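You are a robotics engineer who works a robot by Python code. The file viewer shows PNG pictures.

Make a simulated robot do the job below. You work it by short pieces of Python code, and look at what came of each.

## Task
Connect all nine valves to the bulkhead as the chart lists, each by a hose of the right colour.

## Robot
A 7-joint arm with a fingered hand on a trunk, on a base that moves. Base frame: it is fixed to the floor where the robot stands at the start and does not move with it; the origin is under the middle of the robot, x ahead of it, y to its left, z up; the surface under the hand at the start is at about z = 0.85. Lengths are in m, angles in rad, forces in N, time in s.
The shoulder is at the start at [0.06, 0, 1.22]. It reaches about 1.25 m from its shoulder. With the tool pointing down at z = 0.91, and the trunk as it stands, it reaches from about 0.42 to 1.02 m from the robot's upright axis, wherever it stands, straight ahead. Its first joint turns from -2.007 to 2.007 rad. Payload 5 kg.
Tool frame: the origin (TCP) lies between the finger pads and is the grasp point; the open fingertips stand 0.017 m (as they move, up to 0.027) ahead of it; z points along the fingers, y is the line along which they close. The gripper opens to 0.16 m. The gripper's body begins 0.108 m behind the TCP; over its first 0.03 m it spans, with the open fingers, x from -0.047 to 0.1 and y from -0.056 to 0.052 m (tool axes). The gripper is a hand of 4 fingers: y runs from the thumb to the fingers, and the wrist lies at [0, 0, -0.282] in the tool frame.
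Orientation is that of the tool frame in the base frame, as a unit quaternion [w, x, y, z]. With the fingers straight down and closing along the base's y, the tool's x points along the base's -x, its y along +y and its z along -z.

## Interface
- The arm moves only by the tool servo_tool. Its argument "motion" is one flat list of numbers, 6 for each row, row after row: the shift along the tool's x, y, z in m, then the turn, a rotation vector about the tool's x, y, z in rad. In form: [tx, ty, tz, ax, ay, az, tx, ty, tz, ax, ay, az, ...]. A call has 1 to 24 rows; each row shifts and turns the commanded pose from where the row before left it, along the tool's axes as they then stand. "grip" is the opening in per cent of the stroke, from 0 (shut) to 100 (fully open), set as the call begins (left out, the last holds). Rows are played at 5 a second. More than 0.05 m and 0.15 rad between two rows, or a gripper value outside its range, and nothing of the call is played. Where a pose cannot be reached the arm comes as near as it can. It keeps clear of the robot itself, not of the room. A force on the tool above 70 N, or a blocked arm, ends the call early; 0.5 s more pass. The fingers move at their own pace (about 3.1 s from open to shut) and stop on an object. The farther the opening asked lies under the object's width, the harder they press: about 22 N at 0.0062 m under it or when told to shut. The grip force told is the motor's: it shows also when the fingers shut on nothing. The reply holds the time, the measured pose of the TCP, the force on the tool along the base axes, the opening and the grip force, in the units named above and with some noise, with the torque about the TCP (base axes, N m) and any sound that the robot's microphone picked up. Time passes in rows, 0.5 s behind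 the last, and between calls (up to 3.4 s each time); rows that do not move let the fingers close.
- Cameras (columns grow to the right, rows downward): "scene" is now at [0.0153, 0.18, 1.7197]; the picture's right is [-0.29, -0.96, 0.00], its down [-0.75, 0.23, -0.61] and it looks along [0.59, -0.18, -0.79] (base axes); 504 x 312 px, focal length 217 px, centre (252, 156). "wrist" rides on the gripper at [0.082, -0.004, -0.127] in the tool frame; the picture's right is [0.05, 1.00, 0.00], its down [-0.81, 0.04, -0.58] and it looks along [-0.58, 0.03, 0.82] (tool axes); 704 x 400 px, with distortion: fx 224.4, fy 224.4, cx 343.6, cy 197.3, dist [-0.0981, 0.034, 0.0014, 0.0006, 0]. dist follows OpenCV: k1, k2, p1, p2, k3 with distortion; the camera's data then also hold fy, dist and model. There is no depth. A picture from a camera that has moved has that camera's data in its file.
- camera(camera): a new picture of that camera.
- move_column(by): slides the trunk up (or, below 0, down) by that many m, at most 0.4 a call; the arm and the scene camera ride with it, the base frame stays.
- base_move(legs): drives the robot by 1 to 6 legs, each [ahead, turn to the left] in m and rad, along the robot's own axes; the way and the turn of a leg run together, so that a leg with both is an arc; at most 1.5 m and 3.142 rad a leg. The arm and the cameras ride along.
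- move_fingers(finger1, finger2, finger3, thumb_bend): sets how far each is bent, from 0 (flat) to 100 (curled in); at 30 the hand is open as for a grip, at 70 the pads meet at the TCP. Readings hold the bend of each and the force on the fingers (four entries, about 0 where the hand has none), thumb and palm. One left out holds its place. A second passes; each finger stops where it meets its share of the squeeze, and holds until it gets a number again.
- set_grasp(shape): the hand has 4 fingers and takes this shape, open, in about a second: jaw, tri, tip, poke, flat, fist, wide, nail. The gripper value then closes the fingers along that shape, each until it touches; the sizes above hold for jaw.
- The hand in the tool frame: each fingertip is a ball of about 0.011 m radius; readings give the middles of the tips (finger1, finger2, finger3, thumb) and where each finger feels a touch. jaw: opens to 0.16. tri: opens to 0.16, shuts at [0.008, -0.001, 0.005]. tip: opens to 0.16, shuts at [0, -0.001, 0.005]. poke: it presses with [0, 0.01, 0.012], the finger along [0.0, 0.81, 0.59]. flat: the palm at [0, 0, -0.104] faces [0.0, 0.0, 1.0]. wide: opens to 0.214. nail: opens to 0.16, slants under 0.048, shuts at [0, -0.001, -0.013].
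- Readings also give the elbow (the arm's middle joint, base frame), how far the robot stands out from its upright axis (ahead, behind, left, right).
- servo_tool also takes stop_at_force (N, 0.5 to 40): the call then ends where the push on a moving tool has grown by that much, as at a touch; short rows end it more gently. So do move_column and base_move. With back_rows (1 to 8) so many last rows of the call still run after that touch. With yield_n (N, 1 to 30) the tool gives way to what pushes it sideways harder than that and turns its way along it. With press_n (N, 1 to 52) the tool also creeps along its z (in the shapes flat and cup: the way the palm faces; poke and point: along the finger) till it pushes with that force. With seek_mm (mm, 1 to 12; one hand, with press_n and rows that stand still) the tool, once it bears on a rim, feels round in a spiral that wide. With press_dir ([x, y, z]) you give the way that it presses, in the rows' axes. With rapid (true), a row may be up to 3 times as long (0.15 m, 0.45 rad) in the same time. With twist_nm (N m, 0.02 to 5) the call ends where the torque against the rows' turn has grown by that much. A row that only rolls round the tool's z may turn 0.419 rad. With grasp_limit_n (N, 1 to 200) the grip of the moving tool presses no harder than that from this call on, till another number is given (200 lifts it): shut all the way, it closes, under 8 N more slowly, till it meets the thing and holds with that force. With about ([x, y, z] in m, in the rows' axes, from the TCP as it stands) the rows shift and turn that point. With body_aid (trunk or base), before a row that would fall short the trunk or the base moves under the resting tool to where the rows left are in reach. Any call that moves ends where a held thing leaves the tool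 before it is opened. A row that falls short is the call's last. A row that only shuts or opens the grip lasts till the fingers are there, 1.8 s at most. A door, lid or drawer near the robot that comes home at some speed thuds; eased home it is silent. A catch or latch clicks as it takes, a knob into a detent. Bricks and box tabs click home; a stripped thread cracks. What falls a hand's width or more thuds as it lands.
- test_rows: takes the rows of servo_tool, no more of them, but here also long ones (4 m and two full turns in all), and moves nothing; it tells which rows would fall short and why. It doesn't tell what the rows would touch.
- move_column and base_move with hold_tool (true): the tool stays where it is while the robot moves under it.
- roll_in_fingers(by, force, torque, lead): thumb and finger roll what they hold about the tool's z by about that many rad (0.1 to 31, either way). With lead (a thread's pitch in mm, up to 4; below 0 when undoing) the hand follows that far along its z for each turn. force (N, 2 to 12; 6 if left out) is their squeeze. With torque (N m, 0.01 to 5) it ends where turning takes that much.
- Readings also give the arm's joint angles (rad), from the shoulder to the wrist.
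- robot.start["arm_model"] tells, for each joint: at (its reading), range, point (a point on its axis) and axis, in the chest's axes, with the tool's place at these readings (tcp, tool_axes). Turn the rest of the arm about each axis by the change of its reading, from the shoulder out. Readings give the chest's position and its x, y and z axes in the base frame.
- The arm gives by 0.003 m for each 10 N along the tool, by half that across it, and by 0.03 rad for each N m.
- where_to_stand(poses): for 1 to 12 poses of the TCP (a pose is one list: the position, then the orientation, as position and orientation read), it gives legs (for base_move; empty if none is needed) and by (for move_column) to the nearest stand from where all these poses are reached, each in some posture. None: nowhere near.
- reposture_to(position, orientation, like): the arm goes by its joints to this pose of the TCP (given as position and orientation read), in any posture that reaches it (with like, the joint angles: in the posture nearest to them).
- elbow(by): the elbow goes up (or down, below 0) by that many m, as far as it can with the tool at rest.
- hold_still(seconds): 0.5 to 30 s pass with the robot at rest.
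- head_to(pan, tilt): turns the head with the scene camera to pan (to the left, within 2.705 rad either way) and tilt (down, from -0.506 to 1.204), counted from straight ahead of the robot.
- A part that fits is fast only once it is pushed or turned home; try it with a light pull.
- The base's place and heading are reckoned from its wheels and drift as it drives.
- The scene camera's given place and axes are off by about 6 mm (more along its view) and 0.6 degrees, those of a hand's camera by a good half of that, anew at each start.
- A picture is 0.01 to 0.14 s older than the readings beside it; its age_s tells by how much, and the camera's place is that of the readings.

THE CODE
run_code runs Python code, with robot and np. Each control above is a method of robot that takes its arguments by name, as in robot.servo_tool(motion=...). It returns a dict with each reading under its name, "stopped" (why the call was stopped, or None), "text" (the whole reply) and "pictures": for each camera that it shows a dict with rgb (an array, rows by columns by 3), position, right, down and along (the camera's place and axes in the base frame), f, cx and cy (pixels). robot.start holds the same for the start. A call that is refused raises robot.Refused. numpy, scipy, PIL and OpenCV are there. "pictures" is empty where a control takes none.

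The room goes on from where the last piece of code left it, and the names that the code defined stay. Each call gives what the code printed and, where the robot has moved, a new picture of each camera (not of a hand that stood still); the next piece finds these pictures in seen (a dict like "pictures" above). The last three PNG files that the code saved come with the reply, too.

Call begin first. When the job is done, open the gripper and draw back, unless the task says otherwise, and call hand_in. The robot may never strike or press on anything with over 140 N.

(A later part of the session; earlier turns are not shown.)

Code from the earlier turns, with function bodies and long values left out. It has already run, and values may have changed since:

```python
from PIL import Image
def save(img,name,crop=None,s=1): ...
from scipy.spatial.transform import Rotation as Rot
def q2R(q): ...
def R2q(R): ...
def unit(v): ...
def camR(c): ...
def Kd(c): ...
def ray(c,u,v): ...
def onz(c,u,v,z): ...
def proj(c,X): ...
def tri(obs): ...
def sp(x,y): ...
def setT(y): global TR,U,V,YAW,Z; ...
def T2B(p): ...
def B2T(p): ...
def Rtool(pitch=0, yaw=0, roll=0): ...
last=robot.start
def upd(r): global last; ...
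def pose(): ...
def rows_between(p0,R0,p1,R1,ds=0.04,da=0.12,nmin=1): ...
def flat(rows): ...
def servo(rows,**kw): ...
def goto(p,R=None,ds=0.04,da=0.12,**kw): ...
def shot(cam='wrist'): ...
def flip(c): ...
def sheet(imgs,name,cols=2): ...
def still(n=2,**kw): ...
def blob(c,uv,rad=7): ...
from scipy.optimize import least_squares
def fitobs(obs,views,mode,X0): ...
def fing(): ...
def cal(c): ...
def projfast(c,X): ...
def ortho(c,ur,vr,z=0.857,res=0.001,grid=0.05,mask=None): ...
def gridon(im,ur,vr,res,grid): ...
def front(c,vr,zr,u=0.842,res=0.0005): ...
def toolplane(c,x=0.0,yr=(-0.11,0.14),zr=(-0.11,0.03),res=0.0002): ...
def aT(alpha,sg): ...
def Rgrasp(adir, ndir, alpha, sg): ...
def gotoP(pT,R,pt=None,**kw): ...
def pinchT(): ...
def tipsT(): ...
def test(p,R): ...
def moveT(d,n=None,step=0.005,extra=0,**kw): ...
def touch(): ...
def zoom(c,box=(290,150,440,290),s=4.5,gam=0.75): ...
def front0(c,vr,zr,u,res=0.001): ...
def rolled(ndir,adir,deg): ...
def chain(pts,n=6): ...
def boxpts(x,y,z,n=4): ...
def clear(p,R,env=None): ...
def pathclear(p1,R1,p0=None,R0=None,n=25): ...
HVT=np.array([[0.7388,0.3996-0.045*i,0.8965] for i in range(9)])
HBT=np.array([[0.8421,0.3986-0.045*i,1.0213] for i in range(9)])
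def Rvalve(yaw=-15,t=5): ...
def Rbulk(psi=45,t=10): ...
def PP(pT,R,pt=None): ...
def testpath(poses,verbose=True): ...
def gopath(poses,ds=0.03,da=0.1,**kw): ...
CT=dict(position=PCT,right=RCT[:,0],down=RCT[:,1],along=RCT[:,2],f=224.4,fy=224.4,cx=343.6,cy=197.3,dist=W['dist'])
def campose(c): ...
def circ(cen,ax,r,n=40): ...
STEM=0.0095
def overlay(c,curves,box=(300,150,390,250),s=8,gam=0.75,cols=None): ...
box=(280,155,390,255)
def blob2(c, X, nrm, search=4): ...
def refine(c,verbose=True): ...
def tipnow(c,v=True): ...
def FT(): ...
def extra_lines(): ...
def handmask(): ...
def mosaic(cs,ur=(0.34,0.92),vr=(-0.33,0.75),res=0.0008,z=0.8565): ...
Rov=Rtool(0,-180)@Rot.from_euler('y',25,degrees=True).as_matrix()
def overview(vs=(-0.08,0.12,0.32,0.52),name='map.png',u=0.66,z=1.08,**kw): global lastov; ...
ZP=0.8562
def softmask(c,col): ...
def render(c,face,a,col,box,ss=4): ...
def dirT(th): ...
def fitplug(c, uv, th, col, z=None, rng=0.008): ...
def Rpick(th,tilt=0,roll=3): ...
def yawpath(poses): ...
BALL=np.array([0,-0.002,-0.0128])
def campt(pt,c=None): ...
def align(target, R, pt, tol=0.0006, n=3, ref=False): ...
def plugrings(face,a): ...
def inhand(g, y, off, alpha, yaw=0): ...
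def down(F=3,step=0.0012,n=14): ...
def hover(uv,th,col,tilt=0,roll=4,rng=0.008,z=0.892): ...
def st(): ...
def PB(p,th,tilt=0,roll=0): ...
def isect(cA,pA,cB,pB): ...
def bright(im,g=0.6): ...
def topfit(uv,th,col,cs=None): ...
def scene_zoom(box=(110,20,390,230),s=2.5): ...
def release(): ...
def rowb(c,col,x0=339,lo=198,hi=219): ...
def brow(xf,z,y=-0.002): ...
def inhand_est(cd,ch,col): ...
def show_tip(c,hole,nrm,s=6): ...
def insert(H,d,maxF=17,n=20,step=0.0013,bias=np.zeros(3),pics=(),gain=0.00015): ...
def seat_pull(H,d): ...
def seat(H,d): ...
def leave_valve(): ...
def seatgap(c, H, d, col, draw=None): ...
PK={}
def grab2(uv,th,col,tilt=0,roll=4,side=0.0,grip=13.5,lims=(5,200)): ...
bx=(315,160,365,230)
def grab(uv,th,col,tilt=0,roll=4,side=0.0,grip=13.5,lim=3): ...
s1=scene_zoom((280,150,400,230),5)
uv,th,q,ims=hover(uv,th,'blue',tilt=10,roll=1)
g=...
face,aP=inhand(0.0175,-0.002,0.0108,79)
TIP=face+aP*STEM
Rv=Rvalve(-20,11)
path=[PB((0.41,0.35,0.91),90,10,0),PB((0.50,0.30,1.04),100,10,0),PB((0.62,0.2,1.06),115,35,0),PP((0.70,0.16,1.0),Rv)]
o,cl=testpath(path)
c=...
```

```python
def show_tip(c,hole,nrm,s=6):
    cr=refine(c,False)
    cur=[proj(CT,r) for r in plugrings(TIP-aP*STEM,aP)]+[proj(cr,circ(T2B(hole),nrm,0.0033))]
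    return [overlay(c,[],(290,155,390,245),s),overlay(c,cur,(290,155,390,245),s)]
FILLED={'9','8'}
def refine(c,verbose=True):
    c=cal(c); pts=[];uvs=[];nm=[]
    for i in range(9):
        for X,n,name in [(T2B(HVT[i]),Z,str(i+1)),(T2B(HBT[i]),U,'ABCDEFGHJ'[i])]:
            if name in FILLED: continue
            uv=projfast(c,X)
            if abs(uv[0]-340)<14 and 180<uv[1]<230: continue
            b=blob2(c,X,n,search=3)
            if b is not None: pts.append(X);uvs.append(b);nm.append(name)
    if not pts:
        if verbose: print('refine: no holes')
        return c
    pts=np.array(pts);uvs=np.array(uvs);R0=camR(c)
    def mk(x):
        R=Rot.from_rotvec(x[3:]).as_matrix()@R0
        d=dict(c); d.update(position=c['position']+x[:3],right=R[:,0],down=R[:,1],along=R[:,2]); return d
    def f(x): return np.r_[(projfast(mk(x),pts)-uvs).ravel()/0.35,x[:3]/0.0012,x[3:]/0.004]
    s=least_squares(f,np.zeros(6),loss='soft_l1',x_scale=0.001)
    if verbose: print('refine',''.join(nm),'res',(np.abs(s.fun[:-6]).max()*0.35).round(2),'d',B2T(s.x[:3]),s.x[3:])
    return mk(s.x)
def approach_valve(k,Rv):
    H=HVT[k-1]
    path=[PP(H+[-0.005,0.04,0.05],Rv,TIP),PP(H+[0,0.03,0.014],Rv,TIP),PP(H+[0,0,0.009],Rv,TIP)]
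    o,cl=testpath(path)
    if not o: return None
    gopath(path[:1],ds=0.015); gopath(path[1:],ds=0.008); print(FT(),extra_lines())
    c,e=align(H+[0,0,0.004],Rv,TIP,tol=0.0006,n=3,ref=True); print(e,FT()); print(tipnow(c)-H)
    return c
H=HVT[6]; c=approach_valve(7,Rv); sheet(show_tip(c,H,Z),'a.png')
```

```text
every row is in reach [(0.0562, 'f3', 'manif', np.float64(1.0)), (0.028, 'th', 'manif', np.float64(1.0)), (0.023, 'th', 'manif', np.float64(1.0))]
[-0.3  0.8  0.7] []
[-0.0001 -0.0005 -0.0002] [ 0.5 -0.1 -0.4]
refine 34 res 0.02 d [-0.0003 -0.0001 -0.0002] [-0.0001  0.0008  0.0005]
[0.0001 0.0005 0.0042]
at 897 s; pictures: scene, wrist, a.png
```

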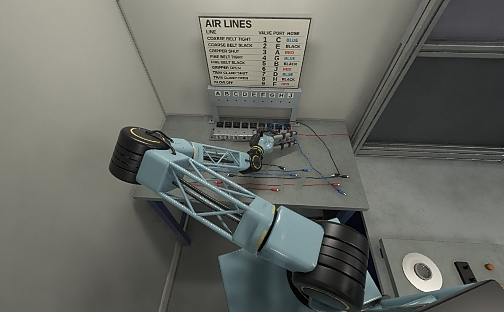

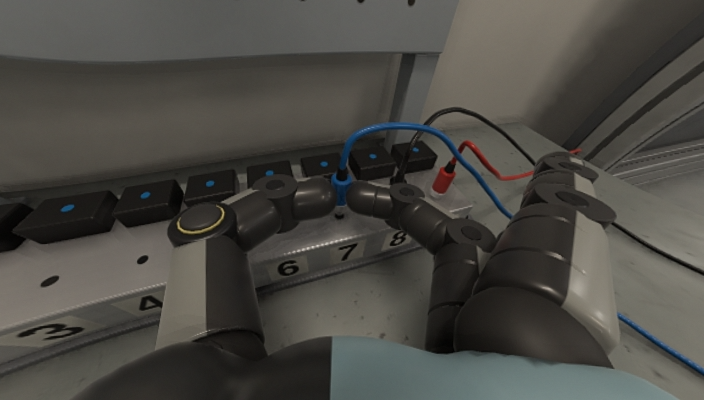

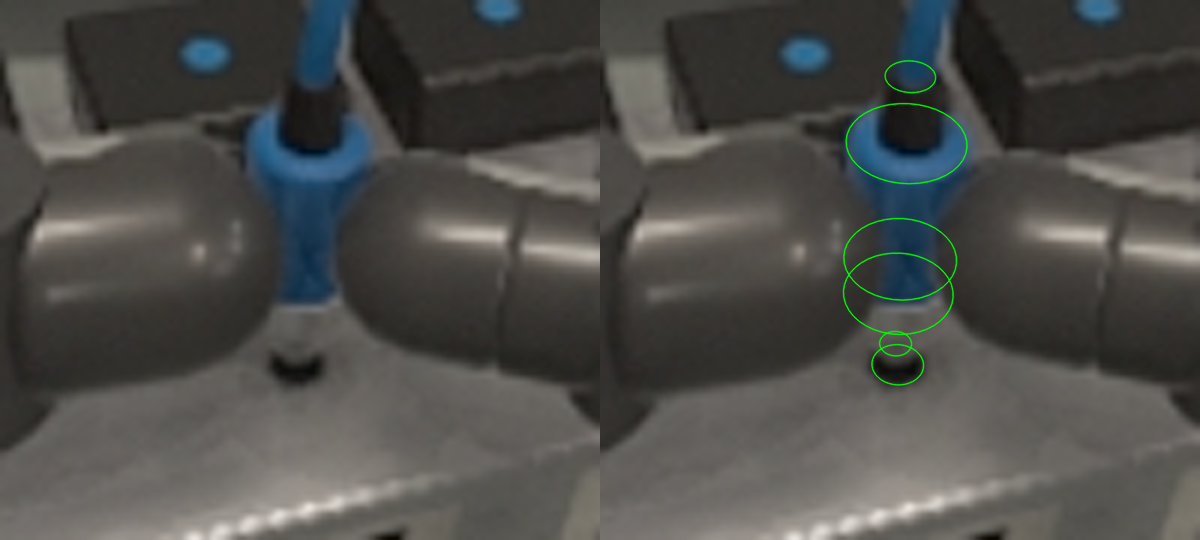

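```python
def start_in(H,d,col,maxF=7.5,maxdepth=0.0058,n=12,step=0.0015,bias=np.zeros(3)):
    d=np.array(d,float); r0=rowb(shot(),col); depth=-1
    for i in range(n):
        F=FT(); Fl=F-d*(F@d)
        moveT(d*step+np.clip(Fl*0.00015*(np.linalg.norm(Fl)>1.2),-0.0008,0.0008)+(bias if depth>0.001 else 0),n=1,extra=2)
        c=shot(); t=tipnow(c,False)-H; depth=t@d; r=rowb(c,col,lo=192)
        print(i,(t*1000).round(1),FT(),round(r-r0,1),extra_lines())
        if -(FT()@d)>maxF or depth>maxdepth or r-r0<-1.8: break
    return c,depth,r-r0
c,dep,sl=start_in(H,(0,0,-1),'blue'); ims=[overlay(c,[],(290,145,390,245),5)]
still(5,grip=14,grasp_limit_n=200); c=shot(); print(FT(),extra_lines(),seatgap(c,H,(0,0,-1),'blue')); ims+=[overlay(c,[],(290,145,390,245),5)]
sheet(ims,'a.png')
```

```text
0 [-0.4  0.2  3.1] [ 0.1 -0.4 -0.3] 0.1 []
1 [-0.2 -0.2  1.6] [-0.1  0.2 -0.3] -0.0 []
2 [-0.   0.3  0.1] [ 0.3  0.1 -0. ] -0.0 []
3 [-0.   0.4 -0.8] [ 0.  -0.1 -0.2] 0.1 []
4 [-0.1 -0.  -1.9] [ 0.5 -0.4  2.5] -1.1 []
5 [-0.   0.4 -3.5] [ 0.1 -1.7  4. ] -1.1 []
6 [-0.5  0.3 -5. ] [-0.2 -0.5  2.4] -2.8 []
[0.2 0.  0.1] [] 0.00699783057874572
at 917 s; pictures: scene, wrist, a.png
```

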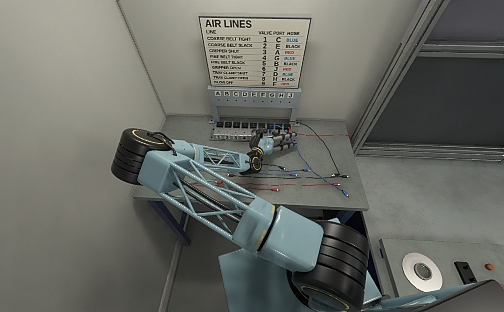

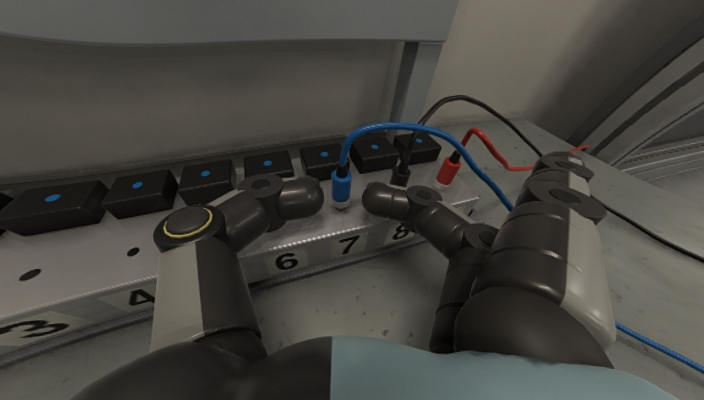

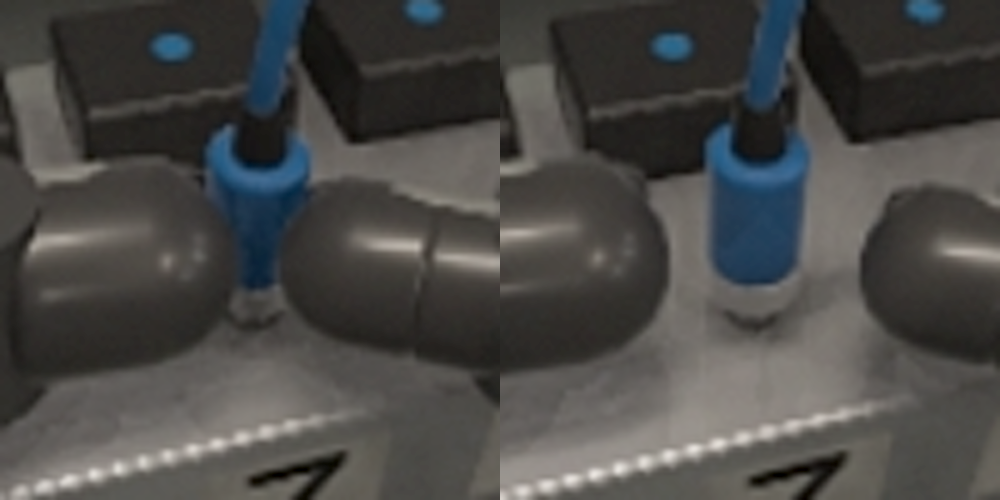

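```python
GR=np.array([0,-0.002,-0.0122])
def regrip(H,d,R,gap,col,off=np.zeros(3)):
    global TIP
    d=np.array(d,float); tgt=H-d*(gap+0.018)+off
    c,e=align(tgt,R,GR,tol=0.0008,n=2); print('at',e,FT(),extra_lines()); ims=[overlay(c,[],(290,145,390,245),5)]
    still(7,grip=0,grasp_limit_n=200); upd(robot.move_fingers(finger1=0,finger3=0)); print(last['finger forces'],FT()); touch()
    c=shot(); ims+=[overlay(c,[],(290,145,390,245),5)]
    p,Rc=campose(refine(c,False)); TIP=(T2B(H+d*(STEM-gap))-p)@Rc; print('TIP',TIP)
    return ims
ims=regrip(H,(0,0,-1),Rvalve(-24,20),0.0065,'blue')
if last['finger forces'][1]>14:
    sn,im2=insert(H,(0,0,-1),step=0.0015); ims+=im2
    if sn: seat(H,(0,0,-1)); ims+=[overlay(shot(),[],(290,145,390,245),5)]
sheet(ims,'a.png',2)
```

```text
at [0.0006 0.0007 0.0025] [0.3 0.2 0.1] []
[0.0, 20.3, 0.0, 0.1, 20.7, 0.0] [0.1 0.2 0.2]
    touch: [-, [0.0, 0.0047, -0.0129], -, [-0.0004, -0.0066, -0.0145]]
TIP [-0.0234 -0.0028 -0.0035]
0 [-0.1  0.1 -3.2] [-0.3  0.5  2.8] [0.0, 20.5, 0.1, 20.8, 0.0] []
1 [-0.4  0.4 -4.4] [-0.2  0.3  5.3] [0.0, 20.7, 0.1, 21.0, 0.1] []
2 [-1.  -1.1 -3.3] [0.7 1.5 7.7] [0.0, 20.4, 0.1, 21.9, 0.0] []
3 [-1.1 -0.9 -3.8] [ 0.1  0.3 10.5] [0.0, 20.6, 0.0, 21.6, 0.0] []
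4 [-0.8 -0.2 -5. ] [ 0.3 -0.  14.3] [0.0, 21.0, 0.0, 22.0, 0.0] []
5 [-0.8  0.1 -5.7] [ 0.6  0.1 19.1] [0.0, 21.6, 0.0, 22.7, 0.0] []
at 940 s; pictures: scene, wrist, a.png
```

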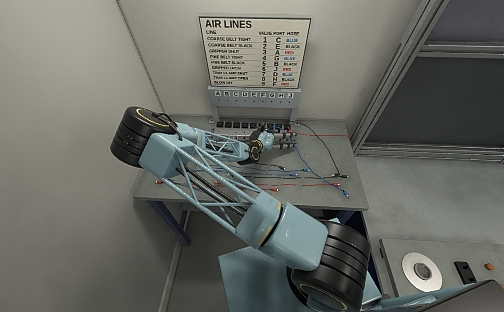

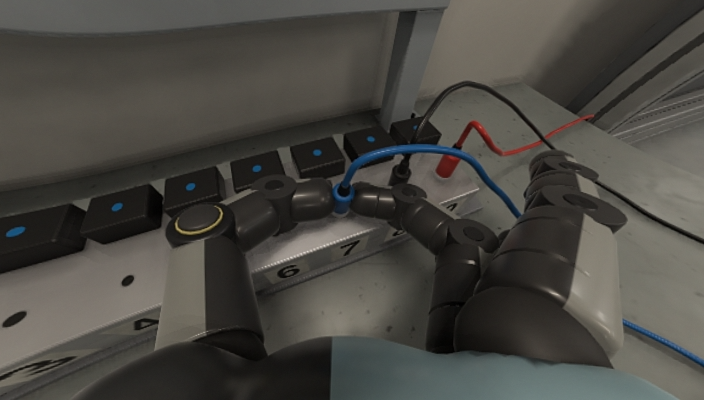

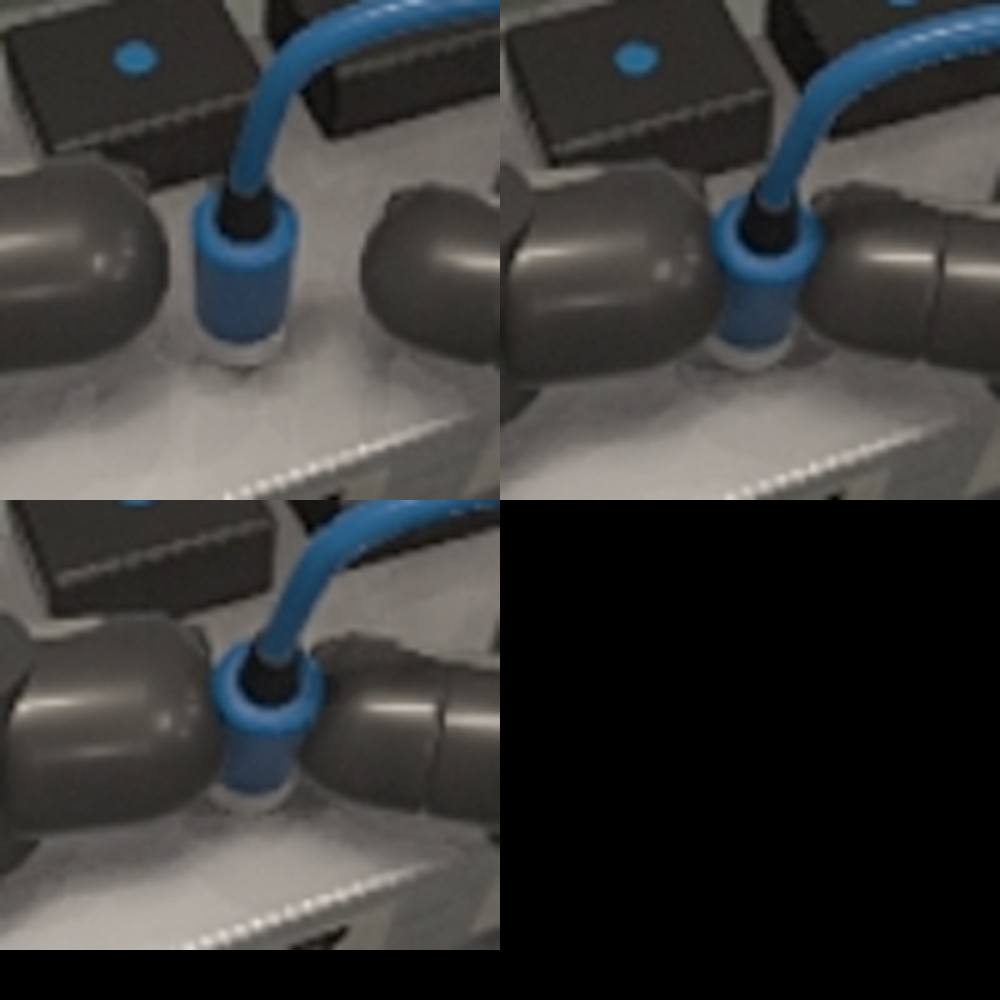

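```python
def touchpts():
    l=[l for l in last['text'].split('\n') if l.startswith('touch')]
    if not l: return [None]*4
    return eval(l[0][6:].replace('-,','None,').replace('-]','None]'))
def gripc():
    t=touchpts(); return (np.array(t[1])+np.array(t[3]))/2
G=gripc(); print(G)
def ptnow(pt):
    p,R=campose(refine(shot(),False)); return B2T(p+R@pt)
print(((ptnow(G)-H)*1000).round(1))
while FT()[2]>7: moveT((0,0,0.0015),n=1,extra=2)
for i in range(3):
    e=(H-ptnow(G))*[1,1,0]; print((e*1000).round(1),FT())
    if np.linalg.norm(e)<0.0007: break
    moveT(e*0.8,n=1,extra=2)
ims=[overlay(shot(),[],(290,145,390,245),5)]; print(FT())
sheet(ims,'a.png',1)
```

```text
[ 0.0002 -0.0012 -0.0138]
[-3.  -0.7 19.8]
[ 2.9  1.4 -0. ] [0.7 0.7 4. ]
[ 1.3  0.3 -0. ] [-1.3 -1.4  4.2]
[ 0.9  0.4 -0. ] [-2.7 -2.1  4.1]
[-3.  -2.2  3.4]
at 950 s; pictures: scene, wrist, a.png
```

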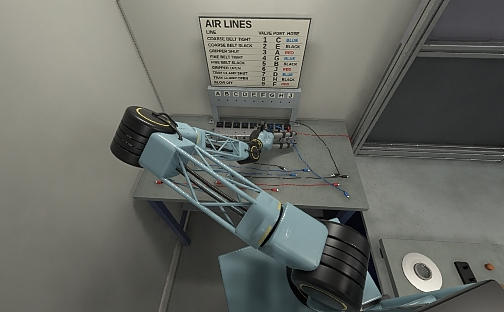

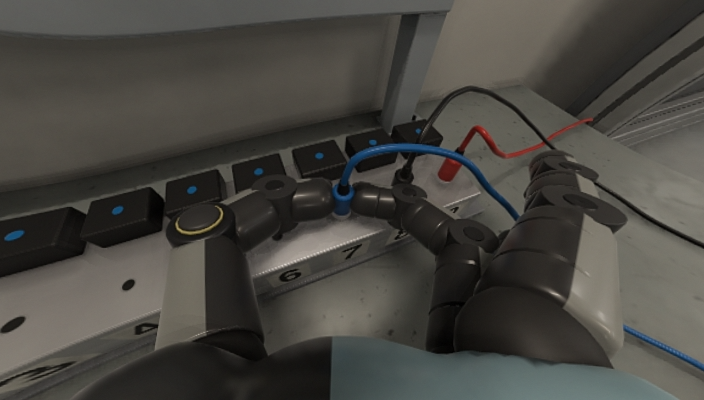

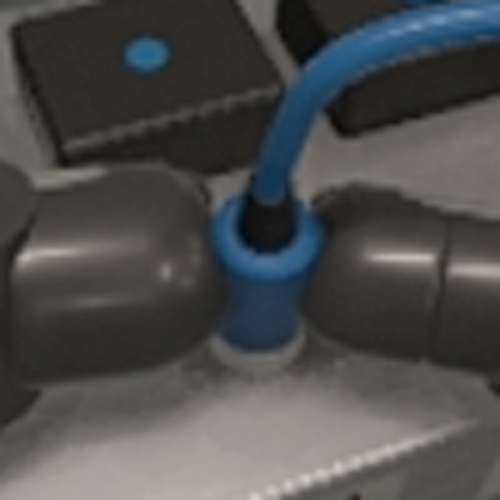

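```python
def push_home(H,d,G,maxF=20,n=14,step=0.0015,hmin=0.0125):
    d=np.array(d,float); snapped=False; t=ptnow(G)-H
    for i in range(n):
        e=-(t-d*(t@d))
        moveT(d*step+np.clip(e*0.5,-0.0007,0.0007),n=1,extra=2)
        ex=extra_lines(); t=ptnow(G)-H
        print(i,(t*1000).round(1),FT(),[last['finger forces'][k] for k in (0,1,2,4,5)],ex)
        if any('snap' in l for l in ex): snapped=True
        f=-(FT()@d)
        if (snapped and f>12) or f>maxF or -(t@d)<hmin or last.get('stopped'): break
    return snapped
sn=push_home(H,(0,0,-1),G); sheet([overlay(shot(),[],(290,145,390,245),5)],'a.png',1); print(sn)
```

```text
0 [-0.3 -0.6 21.6] [-2.9 -2.3  5.8] [0.0, 24.0, 0.0, 20.5, 0.1] []
1 [ 1.4 -0.  19.5] [-3.5 -2.5  9.4] [0.0, 24.7, 0.2, 20.3, 0.0] []
2 [ 0.1  0.2 19.5] [-3.4 -3.2 10.9] [0.1, 24.2, 0.0, 21.1, 0.1] []
3 [ 0.4  0.5 16.6] [-1.9 -2.3  9.8] [0.0, 24.0, 0.0, 21.2, 0.1] []
4 [-0.4 -0.2 16.5] [-1.3 -2.1  9. ] [0.0, 24.0, 0.1, 21.3, 0.0] ['heard: snap']
5 [ 0.8  0.4 14.8] [-2.6 -2.8 11. ] [0.0, 24.1, 0.1, 21.1, 0.0] []
6 [ 0.8  0.4 14.7] [-1.5 -2.6 13.8] [0.0, 24.3, 0.0, 21.2, 0.0] []
True
at 967 s; pictures: scene, wrist, a.png
```

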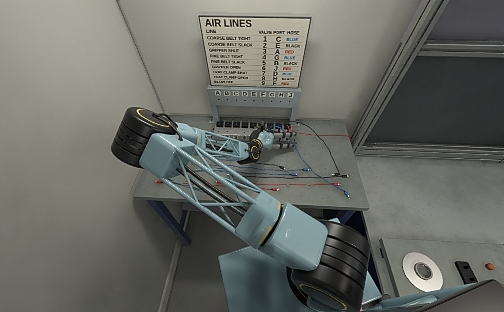

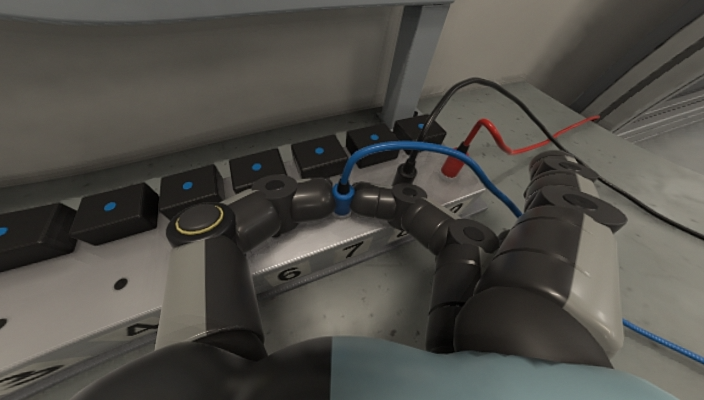

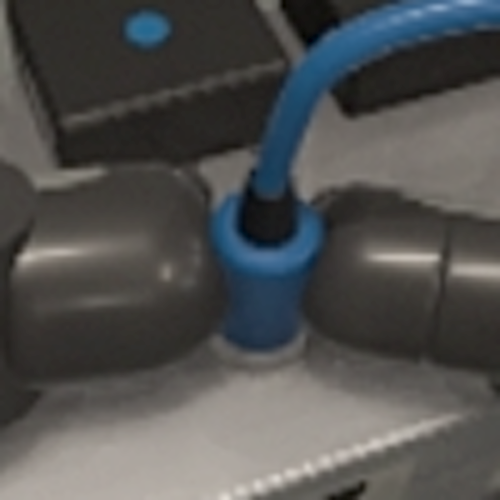

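```python
FILLED.add('7')
def leave_valve(k,col):
    H=HVT[k-1]
    still(6,grip=14); print('open',FT(),extra_lines()); c=shot(); ims=[overlay(c,[],(290,135,390,235),5)]
    p,R=pose(); d=-B2T(R[:,2]); d[2]=0; d=unit(d)
    moveT(d*0.012+[0,0,0.004],step=0.006); 
    moveT(d*0.02+[0,0,0.002],step=0.006); c=shot(); ims+=[overlay(c,[],(300,115,430,215),5)]; print('gap',seatgap(c,H,(0,0,-1),col),FT(),extra_lines())
    moveT([-0.01,0.09,0.025],step=0.012); ims+=[shot()['rgb']]; print(FT(),extra_lines())
    return ims
ims=leave_valve(7,'blue'); sheet(ims,'a.png',2)
path=[PP(pinchT()+[0,0.02,0.09],pose()[1]),PP((0.66,0.3,1.08),Rov)]
o,cl=testpath(path)
if o:
    gopath(path,ds=0.04,da=0.14); overview(vs=(0.45,0.2,-0.08))
```

```text
open [-0.5 -0.2  4.2] []
gap 0.001603675579961941 [ 0.9 -1.   0.2] []
[ 0.  -0.4  0. ] []
every row is in reach [(0.0264, 'th', 'manif', np.float64(0.0)), (0.1133, 'th', 'sol', np.float64(0.0))]
at 986 s; pictures: scene, wrist, a.png, map.png
```

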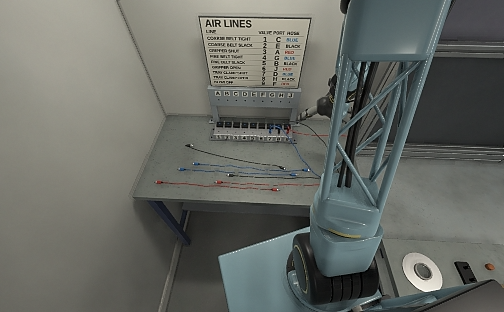

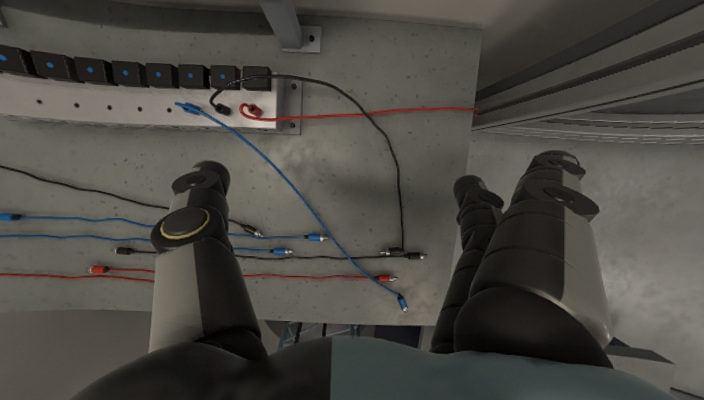

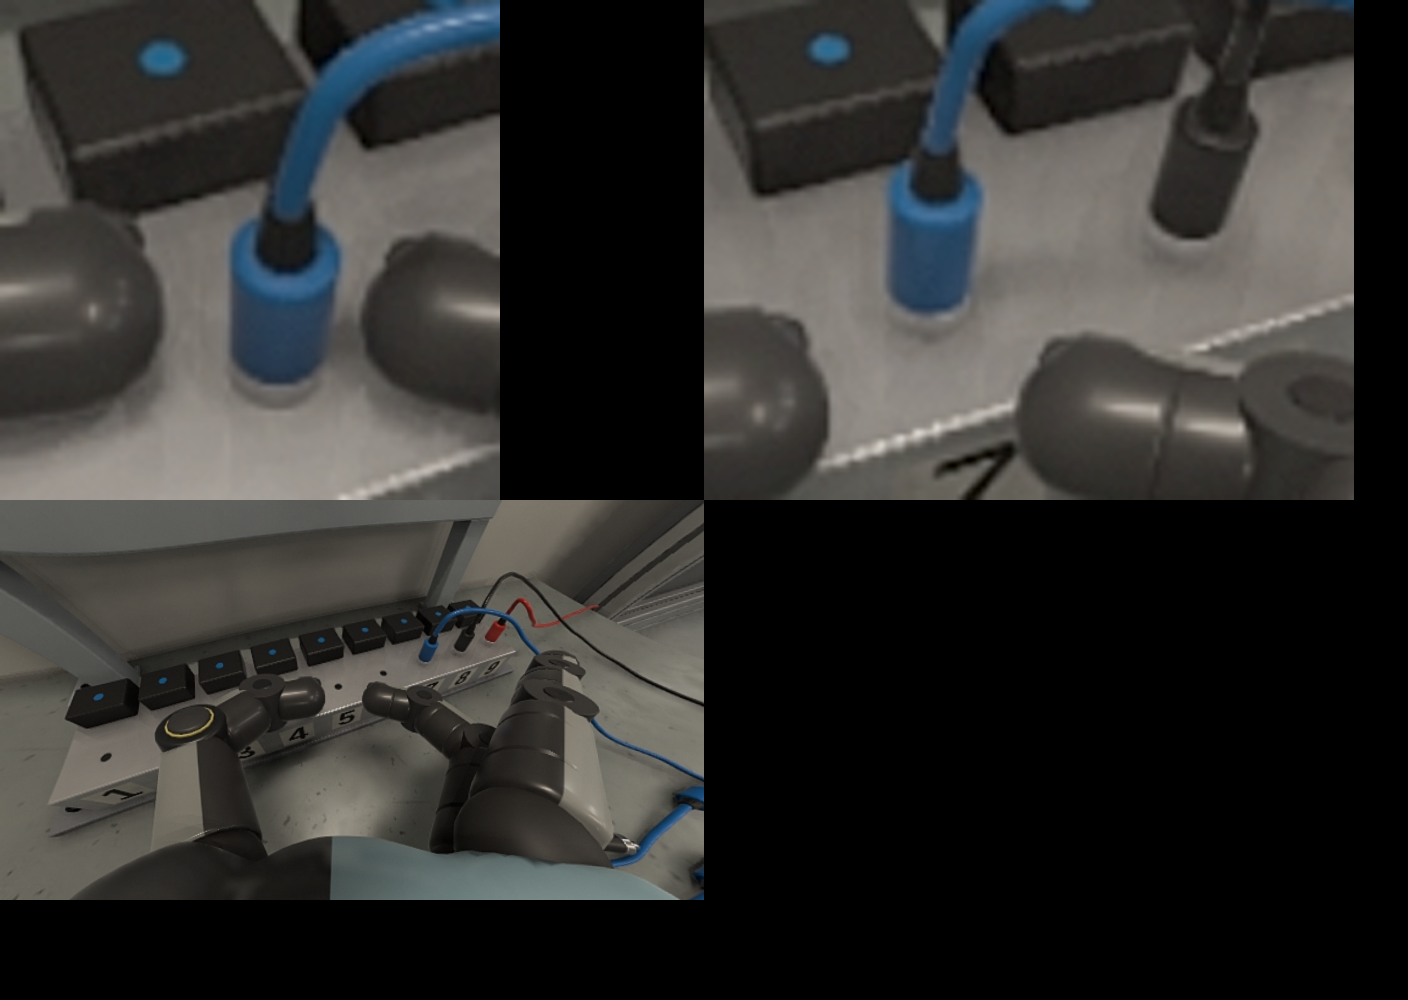

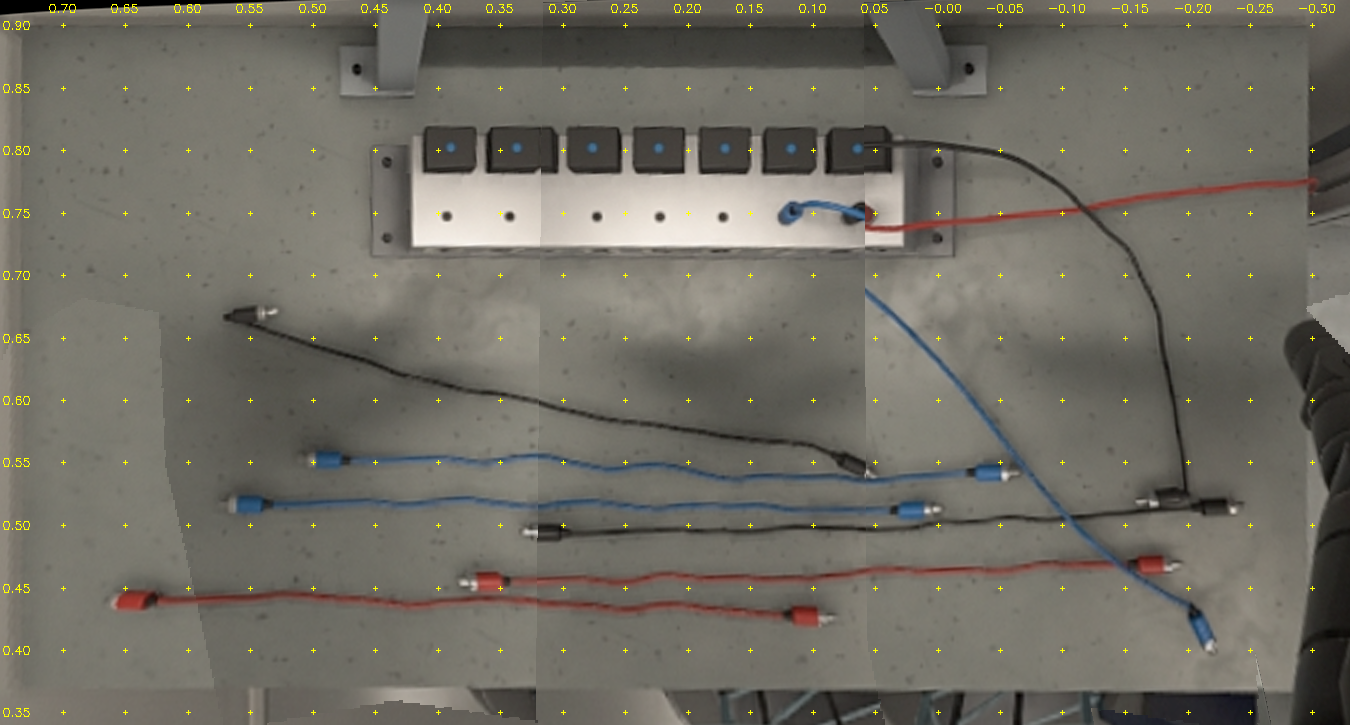

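```python
uv,th,q,im=topfit((0.455,0.358),90,'red')
path=[PP((0.60,0.2,1.06),Rov),PB((0.50,0.33,1.0),130),PB((uv[0],uv[1],0.93),th,0,5)]
o,cl=testpath(path)
if o:
    gopath(path,ds=0.045,da=0.14,grip=15); st()
    uv,th,q,ims=hover(uv,th,'red',roll=5,z=0.90); sheet(ims,'a.png'); st()
```

```text
topfit [0.4547 0.3571] 91.8 0.81
every row is in reach [(0.1439, 'f1', 'fence', np.float64(0.0)), (0.1387, 'f2', 'table', np.float64(1.0)), (0.0674, 'th', 'table', np.float64(1.0))]
gopath err [ 0.0012  0.001  -0.004 ] 0.011325016765898194
T pos [0.4528 0.3579 0.9134] z [-0.09 -0.01 -1.  ] x [ 0.03 -1.    0.01] F [0.8 0.1 0.6] w 0.0241 gf 0.1 q [-1.11  0.94 -1.    2.12  1.14  0.9   2.83] elb [0.14 0.43 1.5 ]
fit [0.4548 0.3591] 90.3 0.97
T pos [0.45   0.3584 0.8885] z [-0.08 -0.   -1.  ] x [ 0.04 -1.   -0.  ] F [ 0.3 -0.2  0.1] w 0.0241 gf 0.0 q [-1.09  0.96 -0.96  2.13  1.2   0.87  2.78] elb [0.15 0.44 1.48]
at 991 s; pictures: scene, wrist, a.png
```

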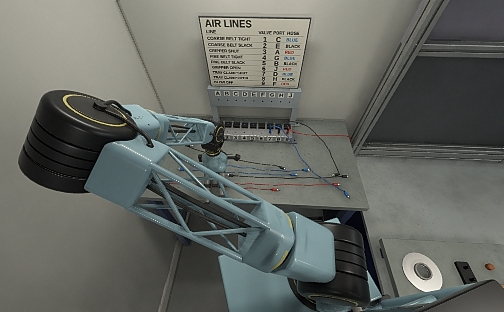

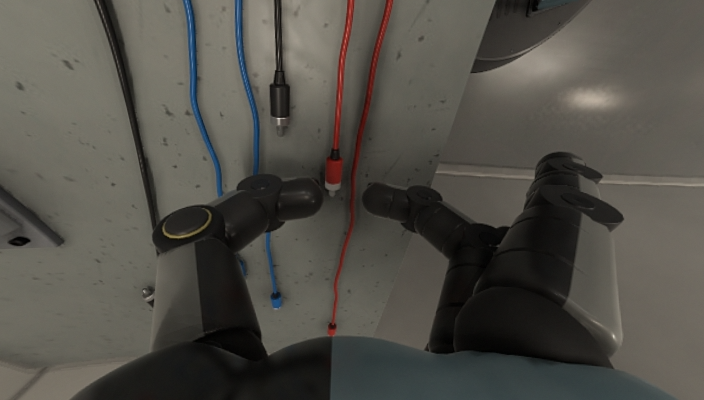

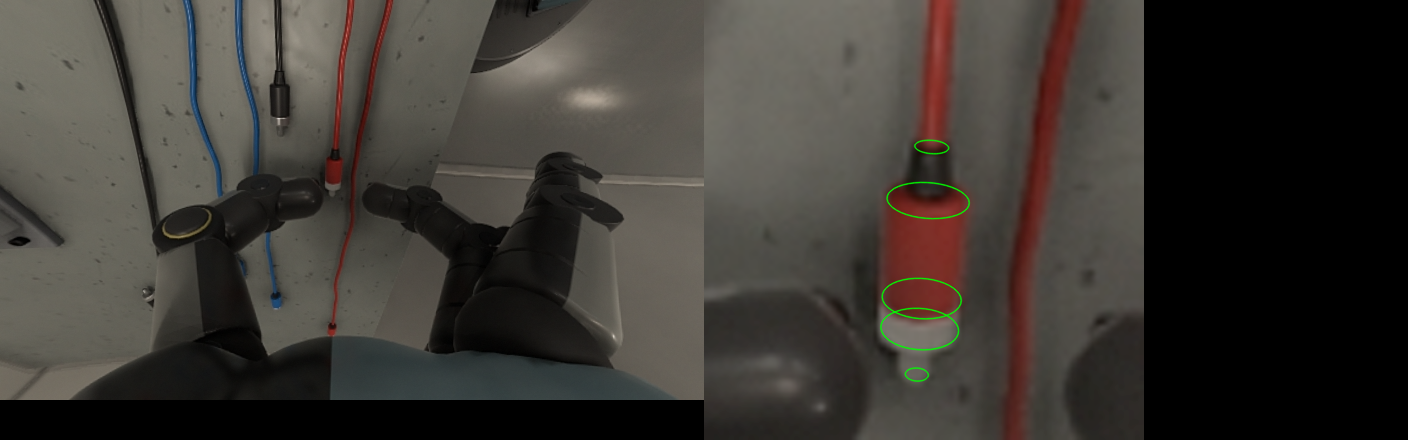

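```python
import inspect
ok,ims=grab(uv,th,'red',roll=5,side=-0.002,grip=11)
print(ok); fing()
sheet(ims,'g.png',cols=4)
if ok: print(inhand_est(PK['down'],PK['held'],'red'))
```

```text
down [0.4564 0.3592 0.8636] [0.1 0.  2.1] 211.6
shut [0.0, 2.0, 0.0, 0.0, 2.1, 0.1] [-0.3 -0.1  1.2] 211.5
    touch: [-, [0.0003, 0.0048, -0.0081], -, [-0.0003, -0.0064, -0.0076]]
held [0.0, 18.5, 0.1, 0.0, 18.6, 0.1] 207.7
    touch: [-, [-0.0003, 0.0033, -0.0024], -, [-0.0002, -0.0086, -0.0003]]
True
fingers w 0.1264 bend [4.0, 74.0, 6.0, 60.0] tips [[0.0302, 0.1217, -0.0119], [-0.0005, 0.0115, -0.012], [-0.0299, 0.1195, -0.0127], [0.0005, -0.0158, -0.0134]] ff [0.0, 18.5, 0.1, 0.0, 18.6, 0.1] gf 18.7
rows 211.5 207.7 z0 -0.0054 face x -0.0182 z held -0.0012
(-0.018205603069161625, -0.0012201441771348964)
at 1009 s; pictures: scene, wrist, g.png
```

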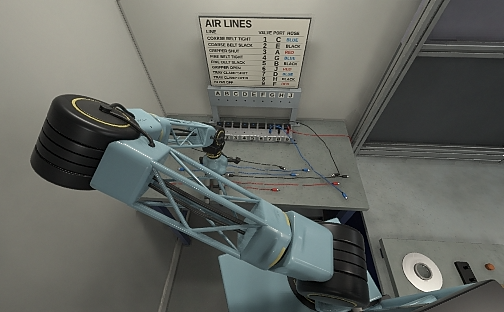

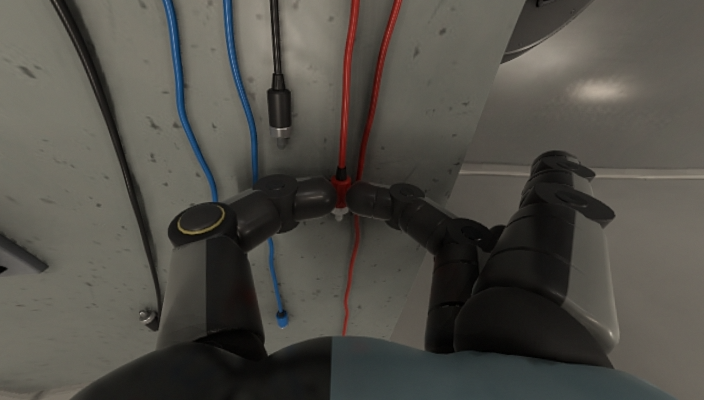

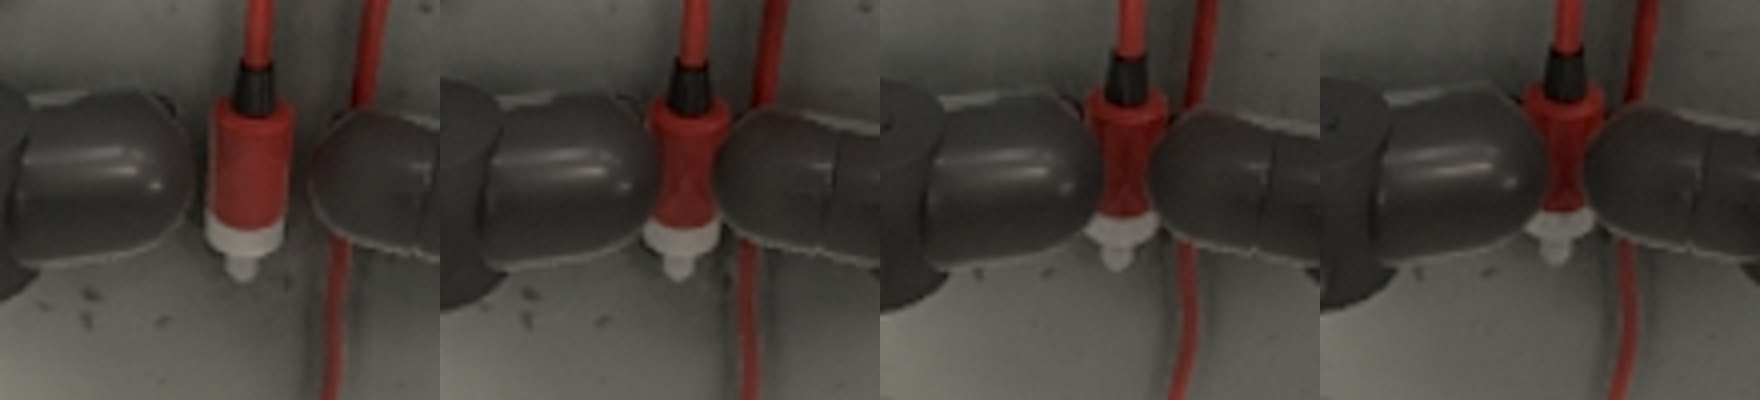

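```python
xf,zh=-0.0182,-0.0012
TIP=np.array([xf-STEM,-0.002,zh]); aP=np.array([-1.,0,0])
ims=[scene_zoom((190,110,370,220),5)]
path=[PB((0.457,0.38,0.93),90,0,4),PB((0.47,0.46,0.96),95,0,4)]
o,cl=testpath(path)
if o:
    gopath(path,ds=0.012); st(); print(extra_lines())
    ims.append(scene_zoom((190,110,370,220),5))
sheet(ims,'g.png',cols=2)
```

```text
every row is in reach [(0.0148, 'th', 'table', np.float64(0.0)), (0.0677, 'th', 'table', np.float64(0.0))]
T pos [0.4682 0.4587 0.948 ] z [-0.08  0.   -1.  ] x [ 0.09 -1.   -0.01] F [-0.2  0.8 -0.9] w 0.1279 gf 18.7 q [-1.18  0.95 -1.02  1.94  1.06  1.    3.  ] elb [0.11 0.44 1.49]
[]
at 1014 s; pictures: scene, wrist, g.png
```

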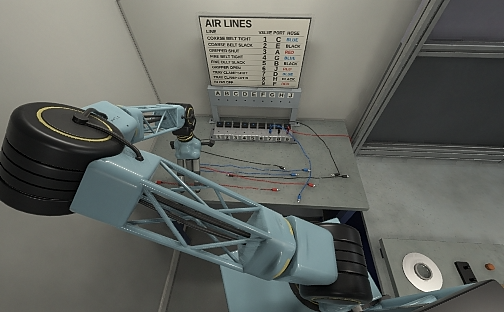

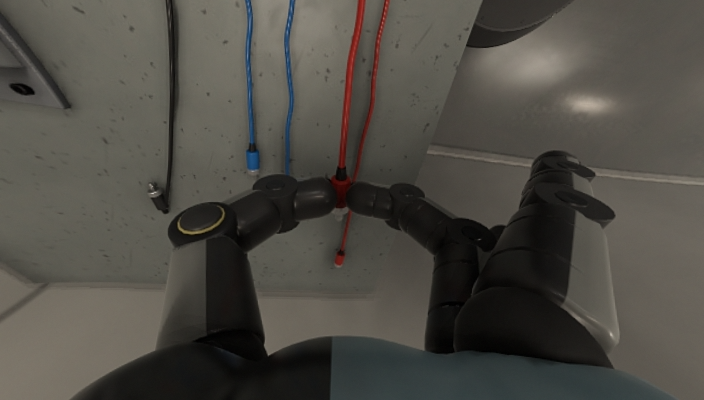

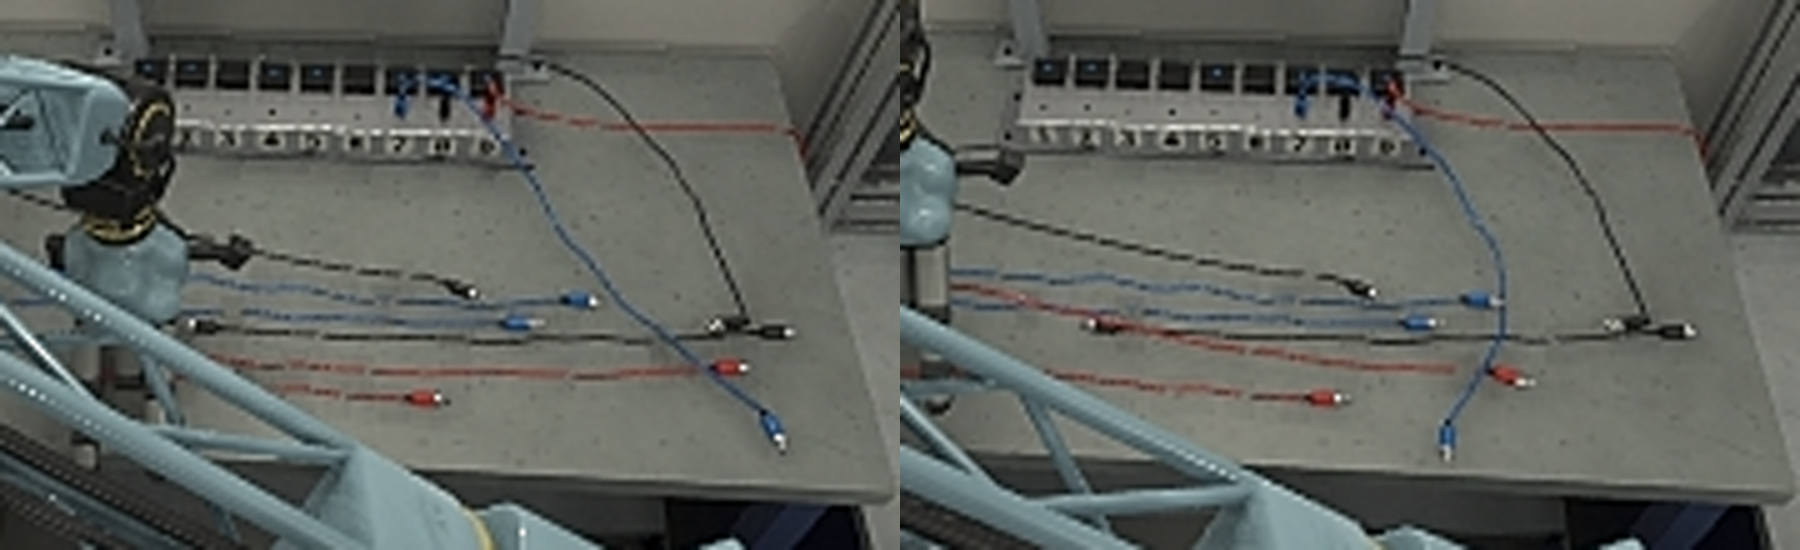

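```python
path=[PB((0.46,0.36,1.10),100,0,0),PB((0.44,0.2,1.25),100,0,0),PB((0.43,0.03,1.34),100,0,0)]
o,cl=testpath(path)
ims=[]
if o:
    gopath(path,ds=0.02); st(); print(extra_lines())
    ims.append(scene_zoom((190,90,370,220),5))
    path=[PB((0.43,-0.07,1.38),100,0,0)]
    o,cl=testpath(path)
    if o:
        gopath(path,ds=0.015); st(); ims.append(scene_zoom((190,90,370,220),5))
sheet(ims,'g.png',cols=2)
```

```text
every row is in reach [(0.0982, 'th', 'table', np.float64(0.0)), (0.2387, 'f2', 'table', np.float64(0.0)), (0.341, 'th', 'chart', np.float64(0.0))]
gopath err [-0.0052  0.0016  0.0022] 0.005784116128723795
T pos [0.4229 0.0312 1.3294] z [ 0. -0. -1.] x [ 0.17 -0.99  0.  ] F [ 0.4 -0.   0.9] w 0.1279 gf 18.5 q [-1.52  0.54 -2.25  2.14  0.42  1.37  2.43] elb [0.02 0.25 1.66]
[]
every row is in reach [(0.3295, 'cam', 'fence', np.float64(1.0))]
T pos [ 0.4291 -0.0693  1.3692] z [ 0. -0. -1.] x [ 0.17 -0.99  0.  ] F [-0.   0.4 -0.5] w 0.1279 gf 18.1 q [-1.43  0.41 -2.33  2.04  0.3   1.39  2.33] elb [0.05 0.19 1.69]
at 1026 s; pictures: scene, wrist, g.png
```

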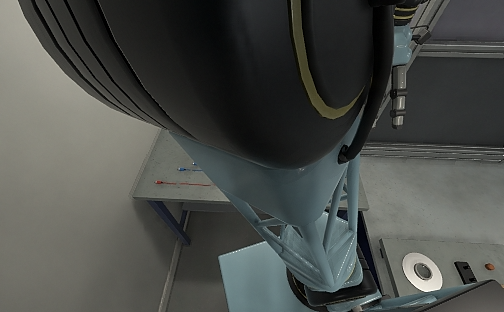

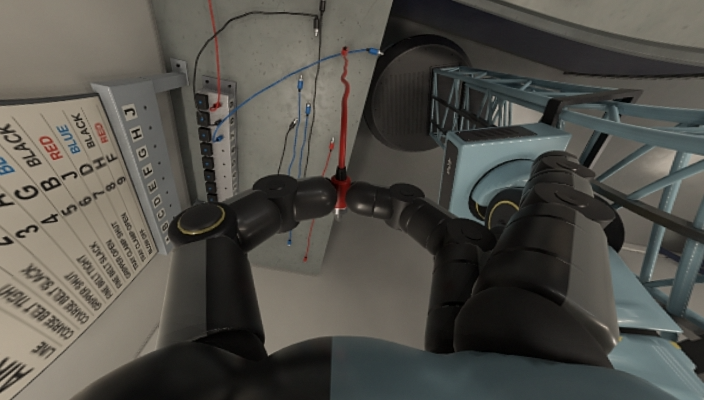

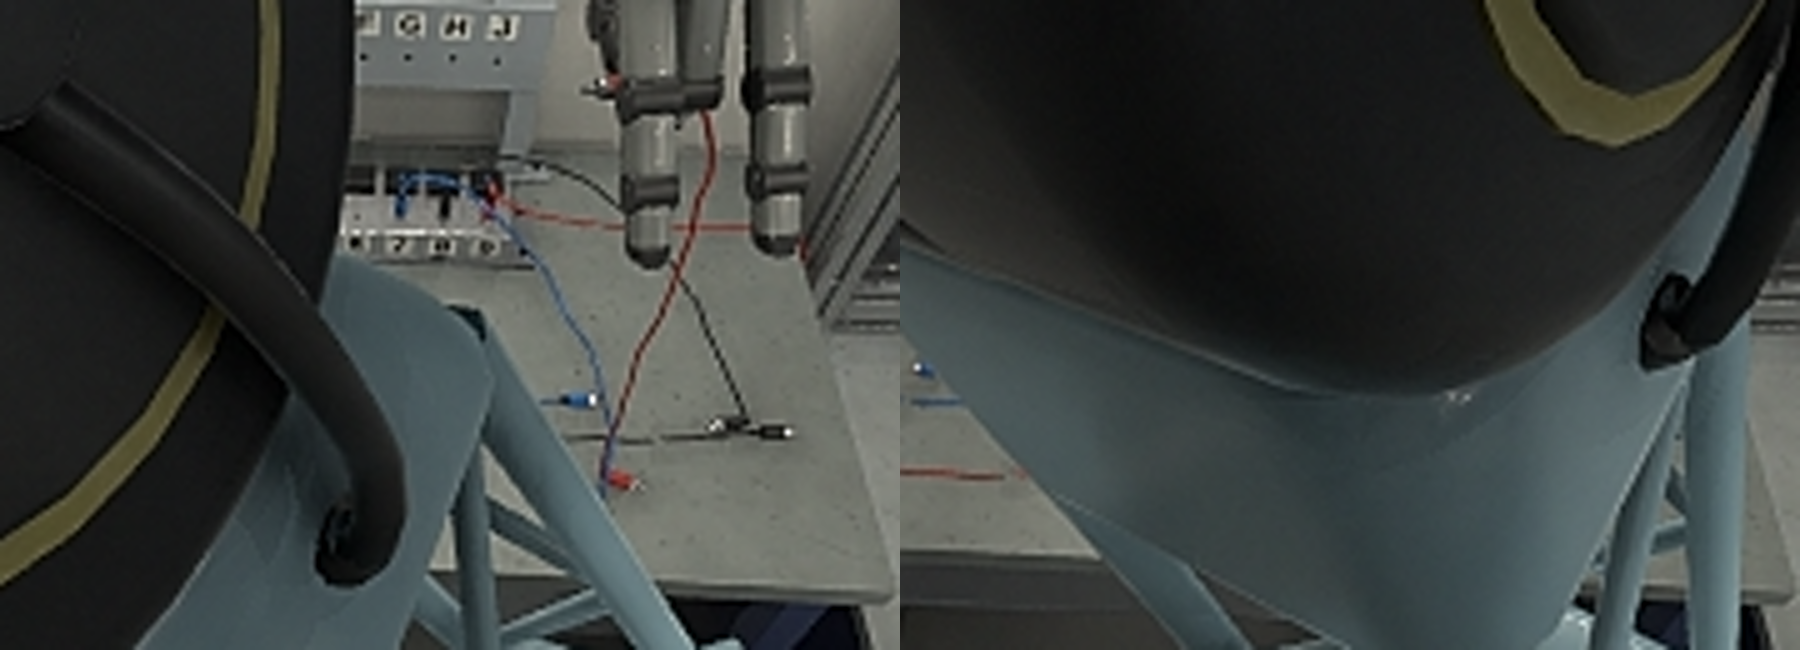

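```python
c=shot()
im=overlay(c,[],(170,0,420,140),7)
Image.fromarray(im).save('g.png')
```

```text
at 1030 s; pictures: g.png
```

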